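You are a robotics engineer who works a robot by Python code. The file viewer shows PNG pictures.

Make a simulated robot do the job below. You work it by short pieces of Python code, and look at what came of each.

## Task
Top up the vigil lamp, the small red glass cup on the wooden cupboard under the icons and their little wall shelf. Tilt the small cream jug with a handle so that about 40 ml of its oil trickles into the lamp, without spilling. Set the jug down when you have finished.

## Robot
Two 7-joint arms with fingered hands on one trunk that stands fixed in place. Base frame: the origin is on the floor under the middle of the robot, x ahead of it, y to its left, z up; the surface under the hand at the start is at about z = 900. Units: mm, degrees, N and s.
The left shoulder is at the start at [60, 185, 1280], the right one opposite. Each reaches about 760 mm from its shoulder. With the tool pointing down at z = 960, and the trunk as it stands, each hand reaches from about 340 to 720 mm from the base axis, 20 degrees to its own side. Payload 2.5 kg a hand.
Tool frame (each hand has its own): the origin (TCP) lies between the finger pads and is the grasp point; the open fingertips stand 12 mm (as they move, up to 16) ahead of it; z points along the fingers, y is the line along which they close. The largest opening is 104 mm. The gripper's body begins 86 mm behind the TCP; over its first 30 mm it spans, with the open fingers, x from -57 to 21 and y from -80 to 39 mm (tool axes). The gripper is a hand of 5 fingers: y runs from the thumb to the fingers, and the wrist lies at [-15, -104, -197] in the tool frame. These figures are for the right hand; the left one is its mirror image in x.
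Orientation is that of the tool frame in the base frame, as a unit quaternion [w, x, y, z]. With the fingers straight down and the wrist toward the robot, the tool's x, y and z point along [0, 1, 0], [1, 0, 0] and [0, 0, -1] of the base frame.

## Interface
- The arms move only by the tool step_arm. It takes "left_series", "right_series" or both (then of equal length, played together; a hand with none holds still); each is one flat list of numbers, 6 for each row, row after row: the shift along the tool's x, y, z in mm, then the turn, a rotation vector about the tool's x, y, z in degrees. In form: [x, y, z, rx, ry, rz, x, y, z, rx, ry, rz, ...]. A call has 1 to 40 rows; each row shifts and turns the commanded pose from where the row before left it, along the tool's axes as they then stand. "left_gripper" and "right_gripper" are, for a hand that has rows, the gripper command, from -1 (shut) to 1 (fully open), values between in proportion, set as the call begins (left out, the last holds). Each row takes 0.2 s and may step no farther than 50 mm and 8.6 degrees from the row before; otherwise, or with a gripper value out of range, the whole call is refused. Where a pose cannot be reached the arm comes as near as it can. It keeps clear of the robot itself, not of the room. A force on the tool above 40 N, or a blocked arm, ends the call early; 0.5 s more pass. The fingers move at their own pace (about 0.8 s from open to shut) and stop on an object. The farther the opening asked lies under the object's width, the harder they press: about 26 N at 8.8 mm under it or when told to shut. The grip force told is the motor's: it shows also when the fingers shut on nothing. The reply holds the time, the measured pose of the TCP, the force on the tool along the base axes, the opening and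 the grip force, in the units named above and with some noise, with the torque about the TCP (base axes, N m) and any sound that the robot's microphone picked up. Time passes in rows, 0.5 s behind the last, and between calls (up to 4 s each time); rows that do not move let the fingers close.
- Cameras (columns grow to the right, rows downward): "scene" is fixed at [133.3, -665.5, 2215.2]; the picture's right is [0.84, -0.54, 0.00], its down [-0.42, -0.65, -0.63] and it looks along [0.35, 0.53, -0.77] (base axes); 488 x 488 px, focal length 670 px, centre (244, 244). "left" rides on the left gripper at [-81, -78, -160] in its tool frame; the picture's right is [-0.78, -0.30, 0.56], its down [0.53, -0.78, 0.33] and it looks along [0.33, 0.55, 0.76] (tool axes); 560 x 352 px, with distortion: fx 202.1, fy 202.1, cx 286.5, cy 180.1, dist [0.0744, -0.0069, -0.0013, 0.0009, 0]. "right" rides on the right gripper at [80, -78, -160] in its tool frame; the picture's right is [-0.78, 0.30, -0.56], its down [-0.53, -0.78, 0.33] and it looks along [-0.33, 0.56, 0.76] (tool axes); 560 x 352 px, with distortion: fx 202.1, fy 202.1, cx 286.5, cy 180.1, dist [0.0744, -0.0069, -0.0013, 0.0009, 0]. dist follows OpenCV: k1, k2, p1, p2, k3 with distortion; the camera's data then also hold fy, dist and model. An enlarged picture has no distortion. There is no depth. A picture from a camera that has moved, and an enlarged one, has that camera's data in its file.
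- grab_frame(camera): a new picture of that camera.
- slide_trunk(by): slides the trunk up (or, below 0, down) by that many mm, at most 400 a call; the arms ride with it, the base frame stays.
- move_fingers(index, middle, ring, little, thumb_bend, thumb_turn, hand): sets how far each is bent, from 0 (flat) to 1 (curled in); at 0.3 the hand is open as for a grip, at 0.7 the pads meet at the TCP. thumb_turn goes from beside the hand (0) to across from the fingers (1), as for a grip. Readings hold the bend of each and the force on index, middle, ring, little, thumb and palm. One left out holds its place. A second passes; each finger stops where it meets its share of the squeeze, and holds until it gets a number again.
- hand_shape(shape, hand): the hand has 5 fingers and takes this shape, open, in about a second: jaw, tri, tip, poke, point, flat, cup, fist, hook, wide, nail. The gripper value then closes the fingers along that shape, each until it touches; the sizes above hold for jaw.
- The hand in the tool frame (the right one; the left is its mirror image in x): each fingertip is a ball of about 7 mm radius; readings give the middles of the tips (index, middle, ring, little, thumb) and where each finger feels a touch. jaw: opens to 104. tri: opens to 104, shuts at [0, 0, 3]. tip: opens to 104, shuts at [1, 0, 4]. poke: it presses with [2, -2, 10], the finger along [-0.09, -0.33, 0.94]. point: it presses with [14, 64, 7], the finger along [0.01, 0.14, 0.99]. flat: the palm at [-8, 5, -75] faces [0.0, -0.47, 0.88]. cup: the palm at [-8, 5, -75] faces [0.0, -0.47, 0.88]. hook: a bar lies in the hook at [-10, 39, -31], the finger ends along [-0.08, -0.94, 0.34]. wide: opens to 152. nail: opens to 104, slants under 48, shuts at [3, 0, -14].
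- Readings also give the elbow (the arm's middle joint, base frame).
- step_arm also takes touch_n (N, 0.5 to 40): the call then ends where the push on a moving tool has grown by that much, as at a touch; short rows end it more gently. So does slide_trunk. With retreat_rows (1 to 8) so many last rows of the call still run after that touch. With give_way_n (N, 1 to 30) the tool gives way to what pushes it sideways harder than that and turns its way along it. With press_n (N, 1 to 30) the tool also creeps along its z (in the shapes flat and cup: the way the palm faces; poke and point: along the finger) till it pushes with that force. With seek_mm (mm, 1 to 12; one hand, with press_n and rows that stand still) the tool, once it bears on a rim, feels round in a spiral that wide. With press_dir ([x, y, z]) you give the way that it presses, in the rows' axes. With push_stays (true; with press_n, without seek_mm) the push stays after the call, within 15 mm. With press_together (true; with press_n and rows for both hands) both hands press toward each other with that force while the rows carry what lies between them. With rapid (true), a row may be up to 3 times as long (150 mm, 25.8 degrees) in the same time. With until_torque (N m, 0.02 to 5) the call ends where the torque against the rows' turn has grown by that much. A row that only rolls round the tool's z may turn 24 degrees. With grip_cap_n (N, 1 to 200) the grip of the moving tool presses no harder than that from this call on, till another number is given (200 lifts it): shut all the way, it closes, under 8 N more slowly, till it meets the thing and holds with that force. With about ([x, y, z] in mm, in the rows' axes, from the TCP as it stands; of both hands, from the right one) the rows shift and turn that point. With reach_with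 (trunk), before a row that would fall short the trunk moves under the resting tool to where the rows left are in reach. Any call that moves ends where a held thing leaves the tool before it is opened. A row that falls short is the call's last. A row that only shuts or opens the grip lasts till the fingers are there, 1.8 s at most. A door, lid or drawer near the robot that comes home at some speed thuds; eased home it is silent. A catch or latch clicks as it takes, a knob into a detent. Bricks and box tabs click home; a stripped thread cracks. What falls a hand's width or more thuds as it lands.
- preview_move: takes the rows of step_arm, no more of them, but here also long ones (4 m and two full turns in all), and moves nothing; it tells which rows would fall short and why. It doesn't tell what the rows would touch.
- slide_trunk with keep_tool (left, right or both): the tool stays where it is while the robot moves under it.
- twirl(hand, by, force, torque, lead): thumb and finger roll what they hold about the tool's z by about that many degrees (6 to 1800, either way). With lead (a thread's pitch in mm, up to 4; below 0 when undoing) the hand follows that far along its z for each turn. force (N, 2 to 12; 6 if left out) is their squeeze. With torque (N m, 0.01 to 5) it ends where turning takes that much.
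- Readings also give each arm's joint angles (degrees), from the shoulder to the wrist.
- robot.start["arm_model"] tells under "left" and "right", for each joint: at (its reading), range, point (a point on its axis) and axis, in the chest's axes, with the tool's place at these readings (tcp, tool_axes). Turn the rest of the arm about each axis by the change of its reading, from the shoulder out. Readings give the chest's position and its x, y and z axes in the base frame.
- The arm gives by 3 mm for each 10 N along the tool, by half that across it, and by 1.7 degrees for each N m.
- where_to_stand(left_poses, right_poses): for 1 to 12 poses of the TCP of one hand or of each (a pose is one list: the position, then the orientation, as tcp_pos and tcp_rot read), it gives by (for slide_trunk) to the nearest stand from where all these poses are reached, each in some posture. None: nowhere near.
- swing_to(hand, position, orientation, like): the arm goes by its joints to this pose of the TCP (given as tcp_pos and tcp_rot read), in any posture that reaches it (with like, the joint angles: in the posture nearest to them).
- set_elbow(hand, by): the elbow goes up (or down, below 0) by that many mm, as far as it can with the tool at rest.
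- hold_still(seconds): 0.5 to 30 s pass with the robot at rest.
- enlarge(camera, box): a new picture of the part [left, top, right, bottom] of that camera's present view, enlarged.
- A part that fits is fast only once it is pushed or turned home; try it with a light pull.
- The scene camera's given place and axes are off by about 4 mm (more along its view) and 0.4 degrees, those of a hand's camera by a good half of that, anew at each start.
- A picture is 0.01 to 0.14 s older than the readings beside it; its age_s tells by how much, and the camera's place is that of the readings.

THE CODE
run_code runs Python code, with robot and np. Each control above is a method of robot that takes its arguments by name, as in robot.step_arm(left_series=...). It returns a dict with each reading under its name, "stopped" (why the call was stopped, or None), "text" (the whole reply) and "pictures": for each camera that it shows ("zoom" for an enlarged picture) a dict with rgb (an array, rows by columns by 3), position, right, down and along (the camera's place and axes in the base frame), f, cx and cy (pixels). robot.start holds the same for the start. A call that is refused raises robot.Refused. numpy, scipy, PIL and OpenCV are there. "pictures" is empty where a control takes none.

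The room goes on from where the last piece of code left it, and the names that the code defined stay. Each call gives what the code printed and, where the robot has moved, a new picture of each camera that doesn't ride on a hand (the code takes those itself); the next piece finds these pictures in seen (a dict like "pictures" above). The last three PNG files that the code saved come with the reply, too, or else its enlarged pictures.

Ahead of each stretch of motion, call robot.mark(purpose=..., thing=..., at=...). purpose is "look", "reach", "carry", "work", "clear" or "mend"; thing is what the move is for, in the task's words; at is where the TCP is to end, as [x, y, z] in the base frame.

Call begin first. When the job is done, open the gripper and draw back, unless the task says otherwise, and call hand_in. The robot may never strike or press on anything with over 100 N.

Request:
begin()

```text
The code runs in /workdir/runs/start0.
t: 0.0
left_tcp_pos: [499.4, 96.7, 1468.3]
left_tcp_rot: [0.001, 0.707, 0.707, 0.001]
left_wrist_force: [-0.7, 0.7, -0.3]
left_moment: [-0.01, -0.01, 0.0]
left_width: 103.7
left_grip_force: 0.2
left_shape: jaw
left_bend: [0.3, 0.3, 0.3, 0.3, 0.3, 0.97]
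left_finger forces: [0.0, 0.0, 0.0, 0.0, 0.0, 0.0]
left_fingertips: [[-5.6, 57.9, 3.2], [10.8, 58.8, 4.1], [27.5, 59.8, 0.6], [43.4, 56.7, -19.7], [-0.5, -59.1, 1.6]]
left_joint angles: [128.0, 5.6, -51.5, 36.1, 57.7, -112.4, 24.3]
left_elbow: [264.9, 197.1, 1456.6]
right_tcp_pos: [455.4, -273.4, 1486.6]
right_tcp_rot: [0.0, 0.708, 0.706, 0.0]
right_wrist_force: [0.2, -0.9, -0.3]
right_moment: [0.01, -0.01, -0.03]
right_width: 103.7
right_grip_force: 0.1
right_shape: jaw
right_bend: [0.3, 0.3, 0.3, 0.3, 0.3, 0.97]
right_finger forces: [0.1, 0.0, 0.0, 0.0, 0.0, 0.0]
right_fingertips: [[5.7, 57.9, 3.7], [-11.5, 58.7, 4.2], [-27.9, 59.0, -0.7], [-42.7, 56.9, -19.2], [-0.1, -59.6, 2.6]]
right_joint angles: [135.6, 31.1, -65.9, 42.7, -106.8, 114.6, -170.5]
right_elbow: [224.0, -309.0, 1456.8]
trunk travel left (down, up): [-675.0, 265.0]
chest position: [-0.2, -0.4, 1279.1]
chest axes: [[1.0, 0.0, 0.0], [0.0, 1.0, 0.0], [0.0, 0.0, 1.0]]
at 0 s; pictures: scene
```

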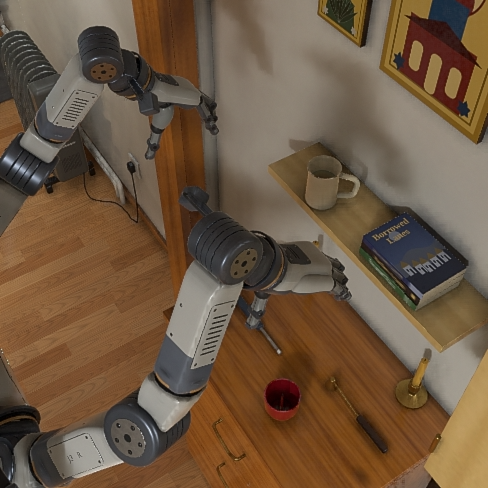

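```python
import numpy as np, cv2, json
from PIL import Image
print(robot.start.keys())
print(robot.start['arm_model'])
S=robot.start['pictures']['scene']
print({k:v for k,v in S.items() if k!='rgb'})
L=robot.grab_frame(camera='left'); R=robot.grab_frame(camera='right')
L0=L['pictures']['left']; R0=R['pictures']['right']
print({k:v for k,v in L0.items() if k!='rgb'})
print({k:v for k,v in R0.items() if k!='rgb'})
def save(p,name,s=2):
    im=Image.fromarray(np.asarray(p['rgb']).astype(np.uint8)); im=im.resize((im.width*s,im.height*s),Image.LANCZOS); im.save(name)
save(S,'s0.png');save(L0,'l0.png');save(R0,'r0.png')
```

```text
dict_keys(['stopped', 'text', 't', 'left_tcp_pos', 'left_tcp_rot', 'left_wrist_force', 'left_moment', 'left_width', 'left_grip_force', 'left_shape', 'left_bend', 'left_finger forces', 'left_fingertips', 'left_joint angles', 'left_elbow', 'right_tcp_pos', 'right_tcp_rot', 'right_wrist_force', 'right_moment', 'right_width', 'right_grip_force', 'right_shape', 'right_bend', 'right_finger forces', 'right_fingertips', 'right_joint angles', 'right_elbow', 'trunk travel left (down, up)', 'chest position', 'chest axes', 'pictures', 'arm_model'])
{'left': {'at': [127.96, 5.63, -51.54, 36.12, 57.74, -112.44, 24.31], 'range': [[-66.0, 170.0], [-23.0, 147.0], [-147.0, 147.0], [2.0, 144.0], [-164.0, 164.0], [-115.0, 115.0], [-172.0, 172.0]], 'point': [[60.0, 126.2, 0.0], [60.0, 185.0, 0.0], [123.6, 192.9, 49.6], [265.4, 195.9, 176.0], [316.8, 178.0, 242.1], [395.3, 110.8, 385.5], [428.4, 110.8, 341.6]], 'axis': [[0.0, -1.0, 0.0], [-0.6151, 0.0, 0.7884], [-0.7846, -0.0981, -0.6121], [0.5298, -0.6189, -0.5799], [-0.444, 0.3802, -0.8114], [-0.3283, -0.9116, -0.2475], [-0.6012, -0.0004, 0.7991]], 'slides': [False, False, False, False, False, False, False], 'tcp': [499.6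, 95.9, 188.2], 'tool_axes': [[-0.0008, 1.0, 0.0], [1.0, 0.0008, -0.0008], [-0.0008, 0.0, -1.0]]}, 'right': {'at': [135.62, 31.09, -65.88, 42.67, -106.76, 114.58, -170.49], 'range': [[-66.0, 170.0], [-23.0, 147.0], [-147.0, 147.0], [2.0, 144.0], [-164.0, 164.0], [-115.0, 115.0], [-172.0, 172.0]], 'point': [[60.0, -126.2, 0.0], [60.0, -185.0, 0.0], [108.5, -226.8, 49.6], [222.4, -308.8, 177.7], [268.8, -314.8, 249.4], [351.1, -288.3, 403.6], [384.2, -288.3, 359.7]], 'axis': [[0.0, -1.0, 0.0], [0.7147, 0.0, -0.6994], [0.5989, -0.5165, 0.612], [-0.7999, -0.3499, 0.4875], [0.4658, 0.15, 0.8721], [-0.1316, 0.9863, -0.0994], [0.602, -0.0002, -0.7985]], 'slides': [False, False, False, False, False, False, False], 'tcp': [455.6, -273.3, 206.4], 'tool_axes': [[0.0003, 1.0, 0.0], [1.0, -0.0003, 0.0002], [0.0002, 0.0, -1.0]]}}
{'position': array([ 133.3, -665.5, 2215.2]), 'right': array([ 0.8392, -0.5438,  0.    ]), 'down': array([-0.4203, -0.6486, -0.6345]), 'along': array([ 0.3451,  0.5325, -0.7729]), 'f': 670.4, 'cx': 244.0, 'cy': 244.0, 'age_s': 0.07}
{'position': array([ 423.3,   17.1, 1628. ]), 'right': array([-0.2961, -0.7769, -0.5557]), 'down': array([-0.7777,  0.5338, -0.3318]), 'along': array([ 0.5545,  0.3339, -0.7623]), 'f': 202.1, 'cx': 286.5, 'cy': 180.1, 'fy': 202.1, 'dist': array([ 0.0744, -0.0069, -0.0013,  0.0009,  0.    ]), 'model': 'radial', 'age_s': 0.045}
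{'position': array([ 376.8, -193. , 1646. ]), 'right': array([ 0.2961, -0.7757,  0.5575]), 'down': array([-0.7773, -0.5348, -0.3313]), 'along': array([ 0.5551, -0.3352, -0.7612]), 'f': 202.1, 'cx': 286.5, 'cy': 180.1, 'fy': 202.1, 'dist': array([ 0.0744, -0.0069, -0.0013,  0.0009,  0.    ]), 'model': 'radial', 'age_s': 0.037}
at 0 s; pictures: s0.png, l0.png, r0.png
```

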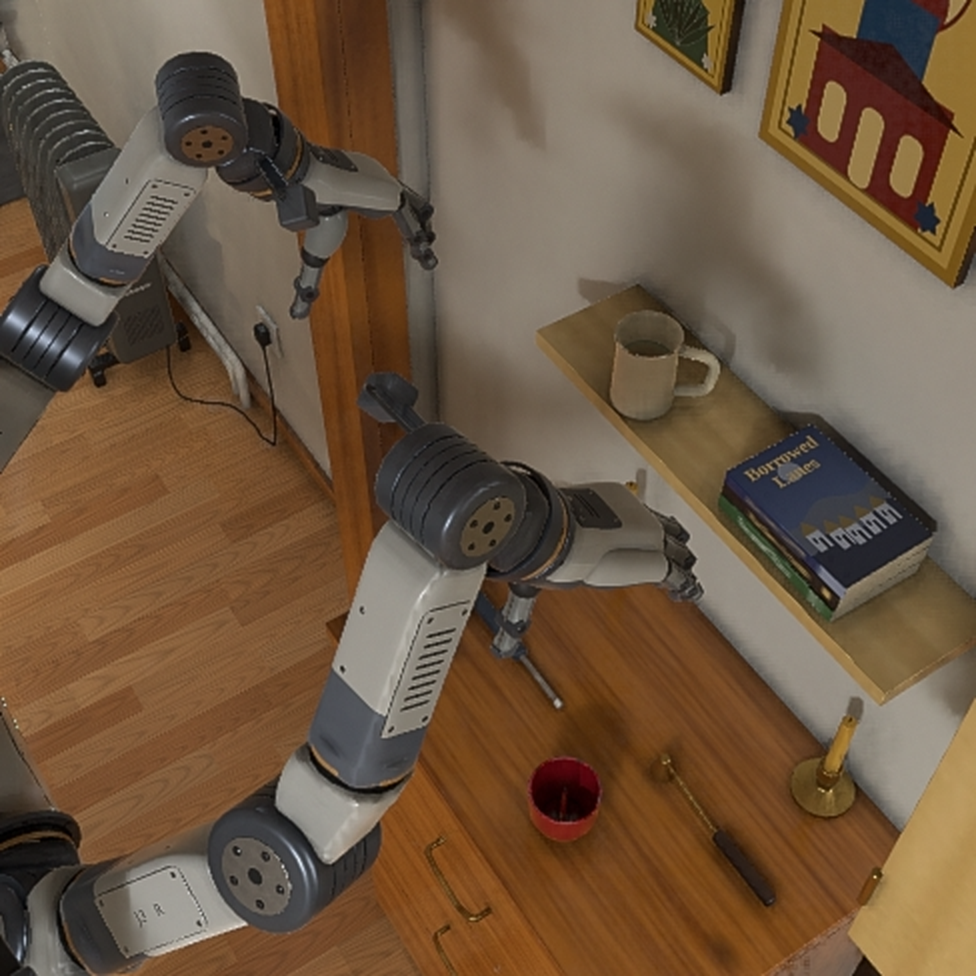

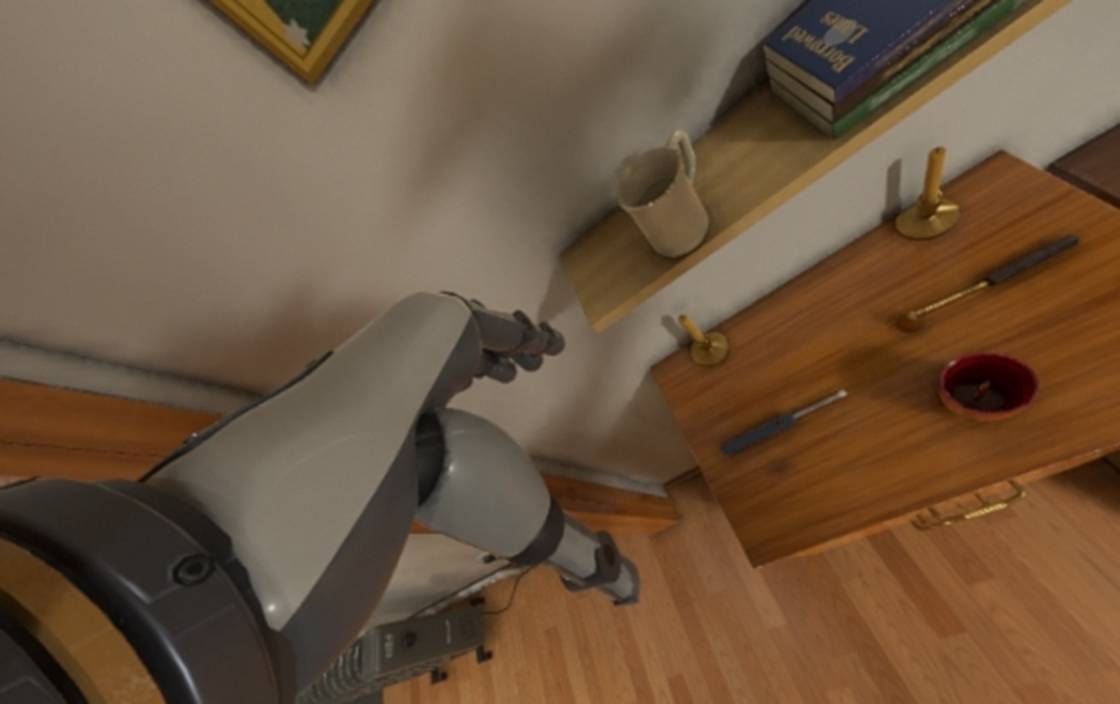

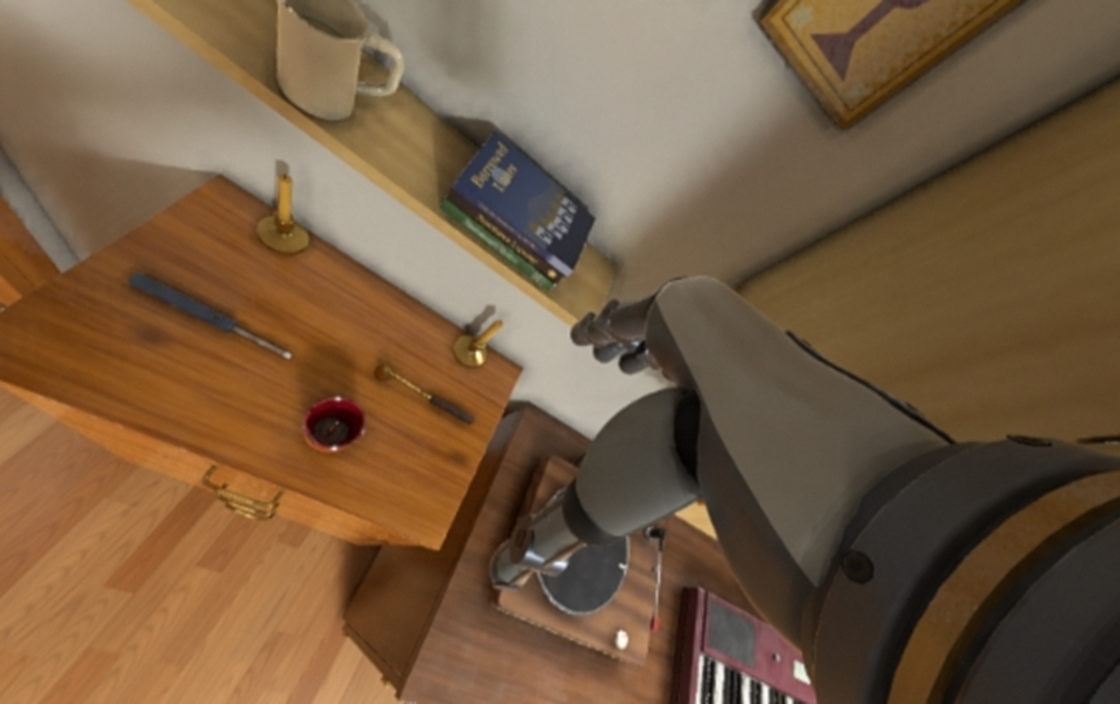

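```python
def zoom(cam,box,name):
    r=robot.enlarge(camera=cam,box=box); p=r['pictures']['zoom']
    Image.fromarray(np.asarray(p['rgb']).astype(np.uint8)).save(name)
    print(name,np.asarray(p['rgb']).shape,{k:v for k,v in p.items() if k!='rgb'})
    return p
JS=zoom('scene',[290,140,372,222],'js.png')
JL=zoom('left',[295,55,375,135],'jl.png')
JR=zoom('right',[125,0,210,75],'jr.png')
```

```text
js.png (488, 488, 3) {'position': array([ 133.3, -665.5, 2215.2]), 'right': array([ 0.8392, -0.5438,  0.    ]), 'down': array([-0.4203, -0.6486, -0.6345]), 'along': array([ 0.3451,  0.5325, -0.7729]), 'f': 3989.6, 'cx': -273.8, 'cy': 618.9, 'age_s': 0.07}
jl.png (350, 560, 3) {'position': array([ 423.3,   17.1, 1628. ]), 'right': array([-0.2961, -0.7769, -0.5557]), 'down': array([-0.7777,  0.5338, -0.3318]), 'along': array([ 0.5545,  0.3339, -0.7623]), 'f': 914.2, 'cx': 65.0, 'cy': 549.8, 'age_s': 0.045}
jr.png (350, 560, 3) {'position': array([ 376.8, -193. , 1646. ]), 'right': array([ 0.2961, -0.7757,  0.5575]), 'down': array([-0.7773, -0.5348, -0.3313]), 'along': array([ 0.5551, -0.3352, -0.7612]), 'f': 1003.3, 'cx': 839.4, 'cy': 842.9, 'age_s': 0.037}
at 0 s; pictures: js.png, jl.png, jr.png
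```

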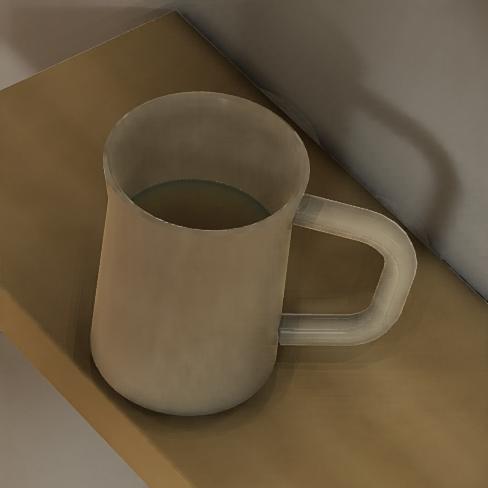

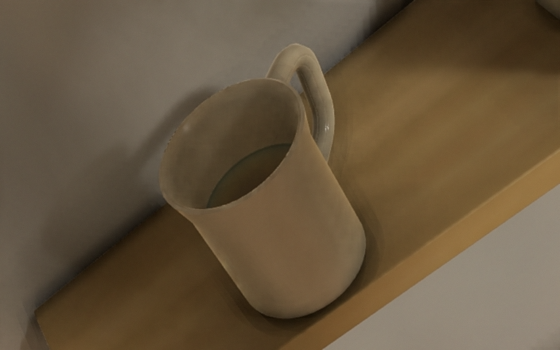

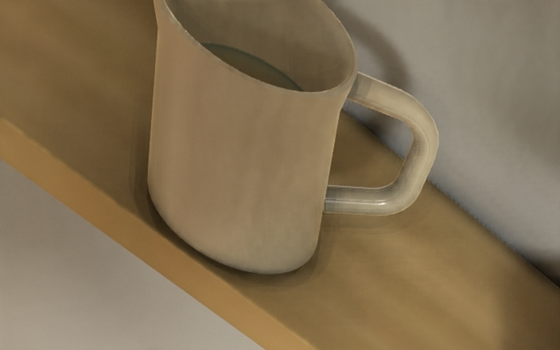

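```python
LS=zoom('scene',[245,360,327,442],'ls.png')
LL=zoom('left',[455,160,535,225],'ll.png')
LR=zoom('right',[135,185,200,240],'lr.png')
```

```text
ls.png (488, 488, 3) {'position': array([ 133.3, -665.5, 2215.2]), 'right': array([ 0.8392, -0.5438,  0.    ]), 'down': array([-0.4203, -0.6486, -0.6345]), 'along': array([ 0.3451,  0.5325, -0.7729]), 'f': 3989.6, 'cx': -6.0, 'cy': -690.3, 'age_s': 0.07}
ll.png (350, 560, 3) {'position': array([ 423.3,   17.1, 1628. ]), 'right': array([-0.2961, -0.7769, -0.5557]), 'down': array([-0.7777,  0.5338, -0.3318]), 'along': array([ 0.5545,  0.3339, -0.7623]), 'f': 1139.6, 'cx': -817.2, 'cy': 107.3, 'age_s': 0.045}
lr.png (350, 560, 3) {'position': array([ 376.8, -193. , 1646. ]), 'right': array([ 0.2961, -0.7757,  0.5575]), 'down': array([-0.7773, -0.5348, -0.3313]), 'along': array([ 0.5551, -0.3352, -0.7612]), 'f': 1307.3, 'cx': 1028.1, 'cy': -31.4, 'age_s': 0.037}
at 0 s; pictures: ls.png, ll.png, lr.png
```

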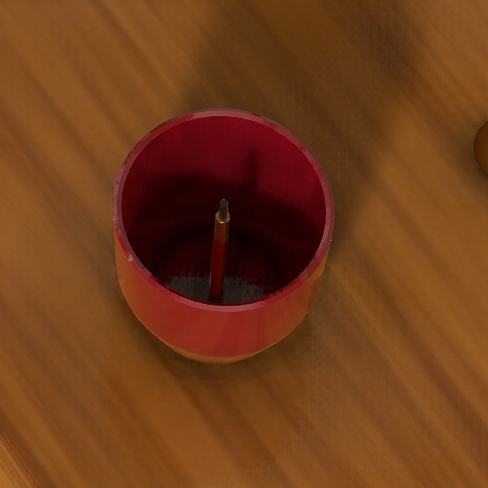

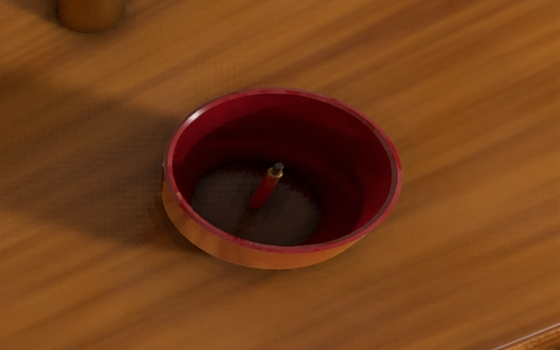

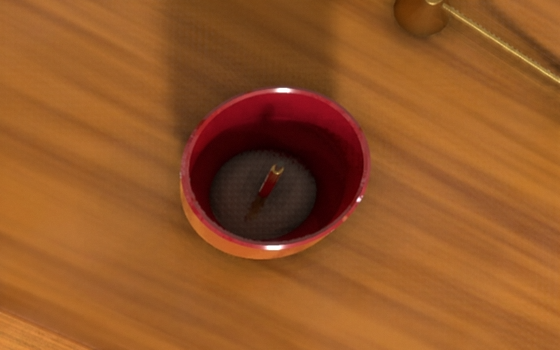

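```python
from scipy.optimize import least_squares
from scipy.spatial.transform import Rotation as Rot
np.set_printoptions(precision=2,suppress=True,linewidth=150)
def ray(p,u,v):
    if 'dist' in p and p.get('dist') is not None and np.any(p['dist']):
        K=np.array([[p['f'],0,p['cx']],[0,p.get('fy',p['f']),p['cy']],[0,0,1.]])
        x,y=cv2.undistortPoints(np.array([[[u,v]]],float),K,np.array(p['dist'],float))[0,0]
    else:
        x=(u-p['cx'])/p['f'];y=(v-p['cy'])/p['f']
    d=np.array(p['along'])+x*np.array(p['right'])+y*np.array(p['down'])
    return np.array(p['position'],float),d/np.linalg.norm(d)
def proj(p,X):
    X=np.atleast_2d(X)-p['position']
    z=X@p['along'];x=X@p['right']/z;y=X@p['down']/z
    if 'dist' in p and p.get('dist') is not None and np.any(p['dist']):
        k1,k2,p1,p2,k3=p['dist'];r2=x*x+y*y;s=1+k1*r2+k2*r2*r2
        x,y=x*s+2*p1*x*y+p2*(r2+2*x*x),y*s+p1*(r2+2*y*y)+2*p2*x*y
    return np.c_[p['cx']+p['f']*x,p['cy']+p['f']*y]
def tri(obs):
    A=np.zeros((3,3));b=np.zeros(3);rs=[]
    for p,u,v in obs:
        o,d=ray(p,u,v);M=np.eye(3)-np.outer(d,d);A+=M;b+=M@o;rs.append((o,M))
    X=np.linalg.solve(A,b)
    return X,np.array([np.linalg.norm(M@(X-o)) for o,M in rs])
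def onz(p,u,v,z):
    o,d=ray(p,u,v);return o+d*(z-o[2])/d[2]
print('wick',tri([(LS,224,201),(LL,279,165),(LR,278,166)]))
def fitcirc(obs,x0):
    def f(x):
        r=[]
        for p,pts in obs:
            for u,v in pts:
                X=onz(p,u,v,x[2]);r.append(np.hypot(X[0]-x[0],X[1]-x[1])-x[3])
        return r
    s=least_squares(f,x0);return s.x,np.array(s.fun)
lampobs=[(LS,[(113,205),(222,109),(334,212),(225,311),(145,137),(303,141),(144,280),(302,283)]),
(LL,[(163,165),(270,89),(403,175),(290,253),(200,105),(360,110),(200,224),(370,230)]),
(LR,[(181,175),(280,87),(370,160),(270,251),(210,112),(345,107),(207,228),(345,218)])]
print('lamp rim',fitcirc(lampobs,[450,-150,950,35]))
jugobs=[(JS,[(103,156),(200,91),(310,165),(210,230),(135,108),(280,115),(135,208),(280,212)]),
(JL,[(160,180),(200,209),(250,192),(298,138),(303,105),(265,78),(215,93),(175,130)]),
(JR,[(165,5),(200,45),(250,77),(310,93),(350,78),(357,58),(340,22)])]
print('jug rim',fitcirc(jugobs,[620,-60,1350,35]))
# shelf corners
print('shelf front left',tri([(S,537/2,331/2),(L0,592/2,325/2)]))
print('shelf back left',tri([(S,638/2,284/2),(L0,560/2,254/2)]))
print('cupboard back left',tri([(R0,220/2,175/2),(L0,651/2,369/2)]))
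print('cupboard back right',tri([(R0,522/2,369/2),(L0,1003/2,151/2)]))
print('candle R top',tri([(S,851/2,718/2),(L0,938/2,150/2),(R0,499/2,323/2)]))
print('candle L top',tri([(S,632/2,485/2),(L0,683/2,318/2),(R0,285/2,177/2)]))
print('screw tip',tri([(S,558/2,705/2),(L0,843/2,394/2),(R0,289/2,356/2)]))
print('snuffer end',tri([(S,770/2,900/2),(L0,1076/2,240/2),(R0,471/2,420/2)]))
print('snuffer bell',tri([(S,664/2,762/2),(L0,912/2,317/2),(R0,385/2,370/2)]))
print('book top front-left',tri([(S,724/2,470/2),(L0,835/2,90/2),(R0,453/2,187/2)]))
print('book top back-left',tri([(S,813/2,424/2),(L0,764/2,42/2),(R0,497/2,131/2)]))
```

```text
wick (array([ 540.16, -177.34,  964.81]), array([2.9 , 0.86, 2.76]))
lamp rim (array([ 540.43, -177.52,  959.98,   38.34]), array([-2.96, -0.08,  2.15, -0.66, -2.18,  2.07, -1.76,  1.02, -0.49, -1.17,  1.52,  0.79, -0.37,  1.02, -0.42,  0.91,  1.98, -0.34, -2.19,  0.84,
        1.52, -0.68,  1.67, -2.2 ]))
jug rim (array([ 740.52,    0.41, 1358.51,   31.02]), array([ 0.74, -3.85,  0.98,  2.76, -2.72, -1.77,  2.73,  2.15,  2.59, -0.94, -2.4 , -1.58, -0.39,  1.22,  3.01,  3.87,  1.94,  1.07, -0.26, -2.08,
       -3.08, -2.1 , -1.91]))
shelf front left (array([ 713.2 ,  136.76, 1264.14]), array([1.21, 1.21]))
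shelf back left (array([ 840.09,  135.68, 1267.91]), array([2.24, 2.24]))
cupboard back left (array([827.89, 181.77, 891.77]), array([0.74, 0.74]))
cupboard back right (array([ 822.89, -414.47,  901.37]), array([1.23, 1.23]))
candle R top (array([ 796.7 , -300.35, 1040.73]), array([2.55, 1.7 , 3.71]))
candle L top (array([ 800.4 ,   64.96, 1033.04]), array([2.14, 1.54, 3.08]))
screw tip (array([615.62, -62.83, 894.35]), array([1.81, 1.16, 1.02]))
snuffer end (array([ 663.22, -367.53,  902.97]), array([2.46, 2.75, 3.02]))
snuffer bell (array([ 665.01, -190.03,  912.28]), array([1.88, 1.37, 2.88]))
book top front-left (array([ 714.35, -145.19, 1321.18]), array([1.64, 4.29, 5.86]))
book top back-left (array([ 817.67, -145.54, 1324.25]), array([2.21, 2.49, 1.34]))
at 0 s; pictures: none, as the robot has not moved
```

```python
def avgzoom(cam,box,n=4):
    ps=[robot.enlarge(camera=cam,box=box)['pictures']['zoom'] for _ in range(n)]
    p=dict(ps[0]);p['rgb']=np.mean([np.asarray(q['rgb'],float) for q in ps],0);return p
def show(p,name,s=2,gain=1.0,pts=None,lines=None,gamma=1.0):
    a=np.clip(255*(np.clip(np.asarray(p['rgb'],float)*gain/255,0,1))**gamma,0,255).astype(np.uint8)
    a=cv2.resize(a,None,fx=s,fy=s,interpolation=cv2.INTER_CUBIC)
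    if pts is not None:
        for u,v in pts: cv2.circle(a,(int(round((u+.5)*s-.5)),int(round((v+.5)*s-.5))),1,(0,255,0),-1)
    if lines is not None:
        for l in lines: cv2.polylines(a,[np.round((np.asarray(l)+.5)*s-.5).astype(np.int32)],False,(0,255,255),1)
    Image.fromarray(a).save(name)
JS=avgzoom('scene',[290,140,372,222],2)
JL=avgzoom('left',[295,62,375,132],2)
JR=avgzoom('right',[125,0,210,62],2)
show(JS,'js.png',2,1.6);show(JL,'jl.png',2,1.7);show(JR,'jr.png',2,1.5)
```

```text
at 0 s; pictures: js.png, jl.png, jr.png
```

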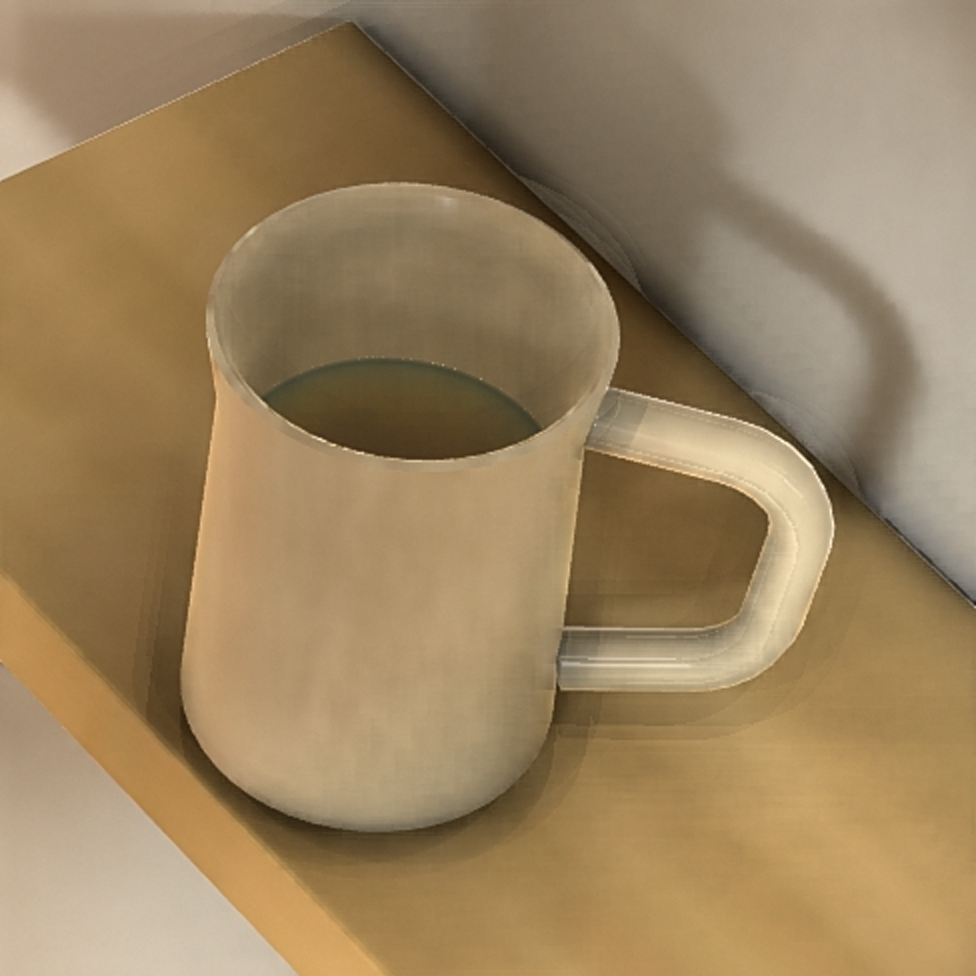

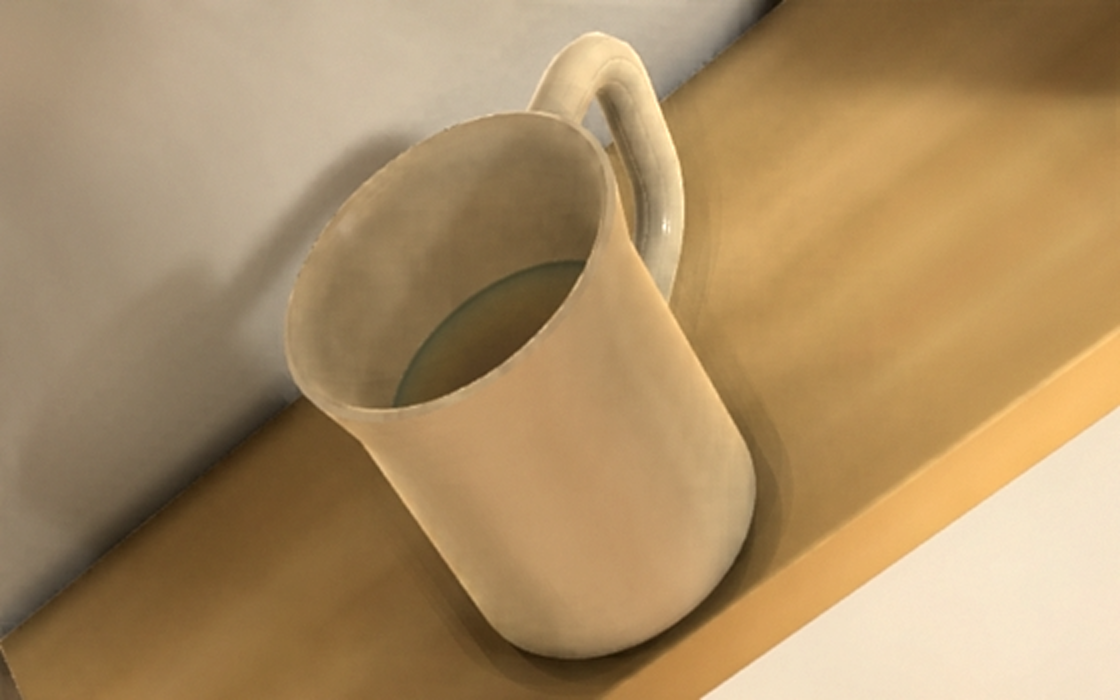

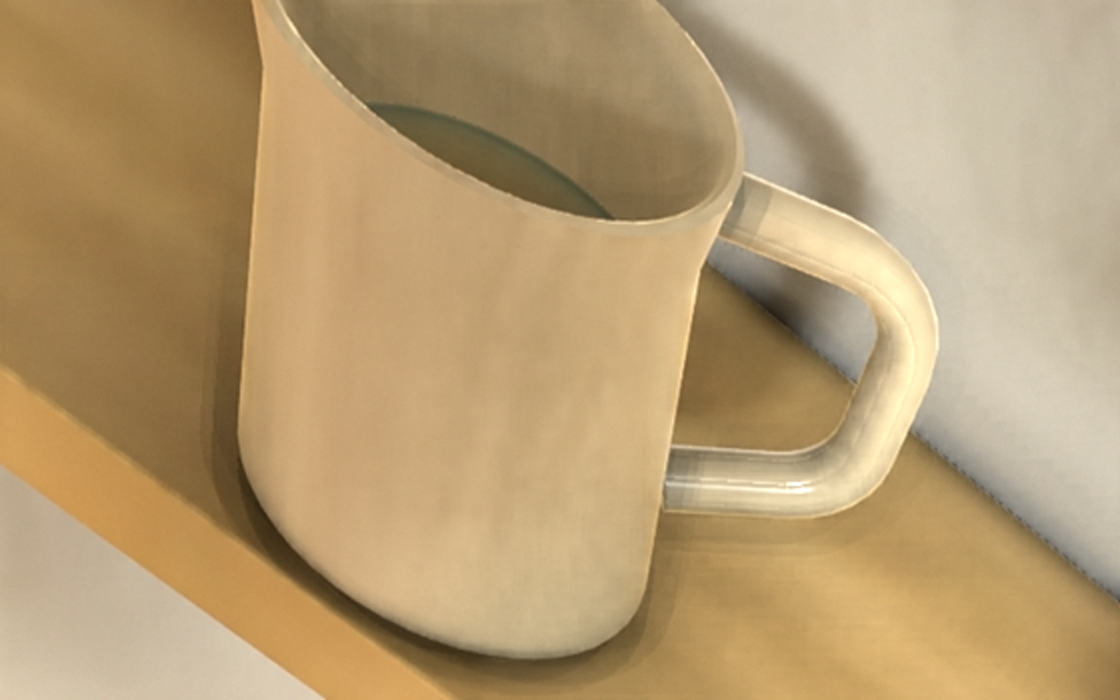

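```python
st=robot.start
def pose(r,h):
    q=r[h+'_tcp_rot'];return np.array(r[h+'_tcp_pos'],float),Rot.from_quat([q[1],q[2],q[3],q[0]]).as_matrix()
def tips(r,h):
    p,Rm=pose(r,h);return p+np.array(r[h+'_fingertips'])@Rm.T
def circ(c,r,n=48,Rm=np.eye(3)):
    t=np.linspace(0,2*np.pi,n);return np.asarray(c)+(np.c_[r*np.cos(t),r*np.sin(t),0*t])@Rm.T
def ball(p,c,r):
    d=c-p['position'];d/=np.linalg.norm(d);a=np.cross(d,[0,0,1]);a/=np.linalg.norm(a);b=np.cross(d,a)
    return proj(p,circ(c,r,32,np.c_[a,b,d]))
FL=avgzoom('scene',[140,85,225,170],1)
FR=avgzoom('scene',[240,240,360,360],1)
show(FL,'fl.png',2,1.6,lines=[ball(FL,t,7) for t in tips(st,'left')])
show(FR,'fr.png',2,1.6,lines=[ball(FR,t,7) for t in tips(st,'right')])
print(tips(st,'left'),tips(st,'right'))
HR=avgzoom('right',[215,130,345,310],1)
show(HR,'hr.png',2,1.6,lines=[ball(HR,t,7) for t in tips(st,'right')])
```

```text
[[ 557.31   91.1  1465.26]
 [ 558.21  107.5  1464.37]
 [ 559.2   124.2  1467.87]
 [ 556.04  140.1  1488.16]
 [ 440.3    96.2  1466.53]] [[ 513.32 -267.86 1482.9 ]
 [ 514.07 -285.07 1482.4 ]
 [ 514.32 -301.47 1487.3 ]
 [ 512.18 -316.26 1505.8 ]
 [ 395.8  -273.33 1484.  ]]
at 0 s; pictures: fl.png, fr.png, hr.png
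```

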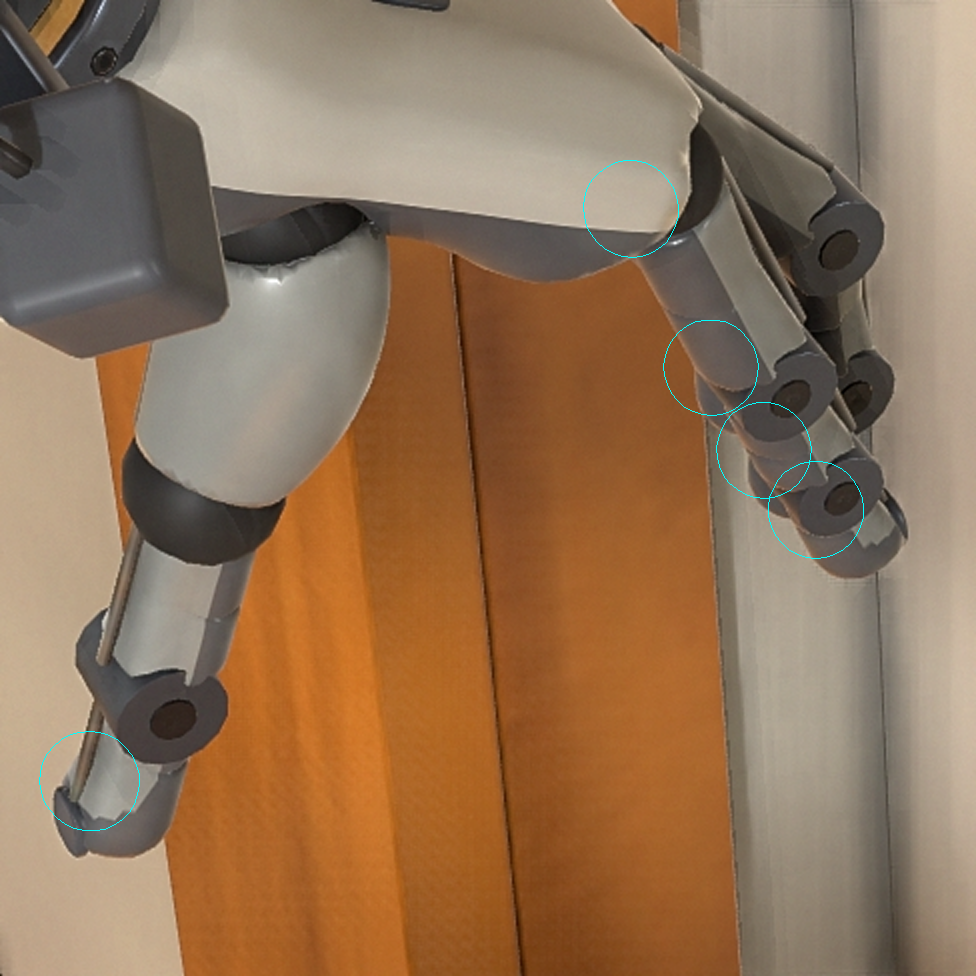

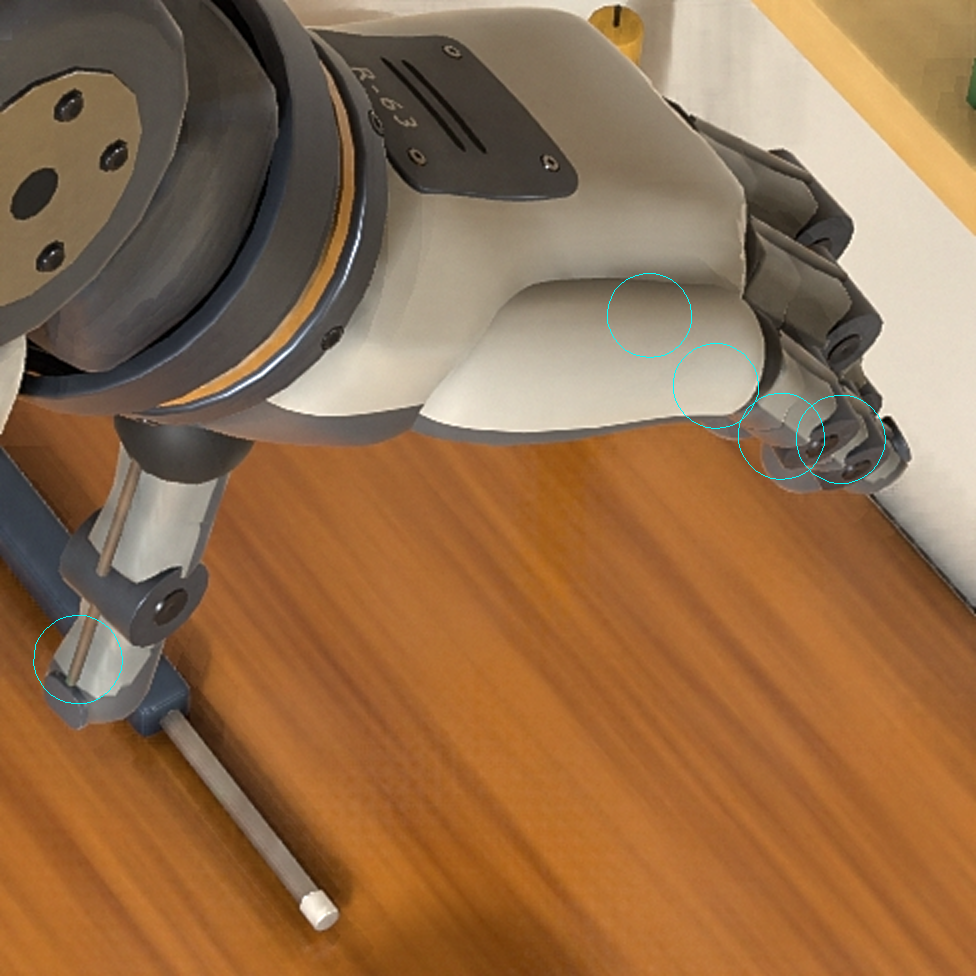

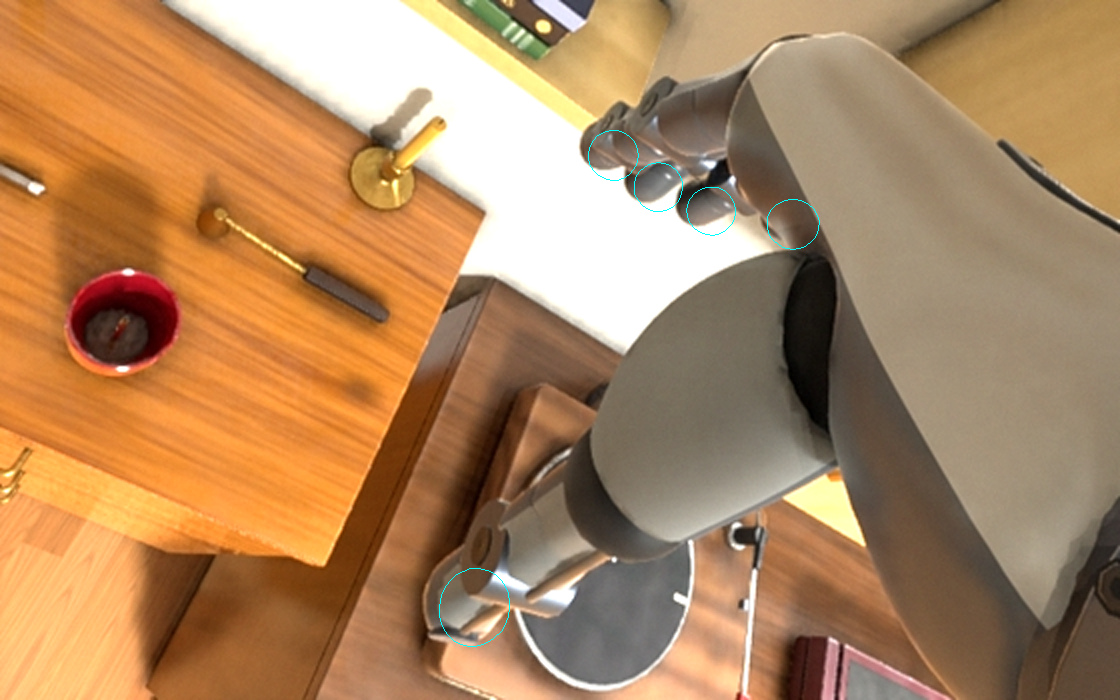

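```python
base={'scene':S,'left':L0,'right':R0}
lm={'wick':[540.2,-177.3,964.8],'screw':[615.6,-62.8,896],'candR':[796.7,-300.3,1040.7],'candL':[800.4,65,1033],'snuf':[665,-190,922],'bookFL':[714.3,-145.2,1321],'bookBL':[817.7,-145.5,1324],'shelfFL':[713,136.8,1264]}
def patch(cam,X,half=40):
    u,v=proj(base[cam],np.array(X,float))[0]
    W,H=base[cam]['rgb'].shape[1],base[cam]['rgb'].shape[0]
    hw,hh=(41,41) if cam=='scene' else (46,29)
    if not(0<u<W and 0<v<H): return None
    l=int(np.clip(u-hw,0,W-2*hw));t=int(np.clip(v-hh,0,H-2*hh))
    p=robot.enlarge(camera=cam,box=[l,t,l+2*hw,t+2*hh])['pictures']['zoom']
    uu,vv=proj(p,np.array(X,float))[0];uu=int(uu)-half;vv=int(vv)-half
    a=np.pad(np.asarray(p['rgb']),((200,200),(200,200),(0,0)))[vv+200:vv+200+2*half,uu+200:uu+200+2*half]
    q=dict(p);q['rgb']=a;q['cx']=p['cx']-uu;q['cy']=p['cy']-vv
    return q
P={}
for k,X in lm.items():
    for c in base: P[k,c]=patch(c,X,50)
def montage(keys,name):
    rows=[]
    for c in base:
        row=[]
        for k in keys:
            q=P[k,c]
            a=np.zeros((300,300,3),np.uint8) if q is None else cv2.resize(np.clip(q['rgb']*1.5,0,255).astype(np.uint8),(300,300),interpolation=cv2.INTER_CUBIC)
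            a=a.copy();cv2.rectangle(a,(0,0),(299,299),(255,255,255),1);row.append(a)
        rows.append(np.hstack(row))
    Image.fromarray(np.vstack(rows)).save(name)
ks=list(lm);montage(ks[:4],'m1.png');montage(ks[4:],'m2.png')
HL=avgzoom('left',[215,130,345,310],1)
show(HL,'hl.png',2,1.6,lines=[ball(HL,t,7) for t in tips(st,'left')])
```

```text
at 0 s; pictures: m1.png, m2.png, hl.png
```

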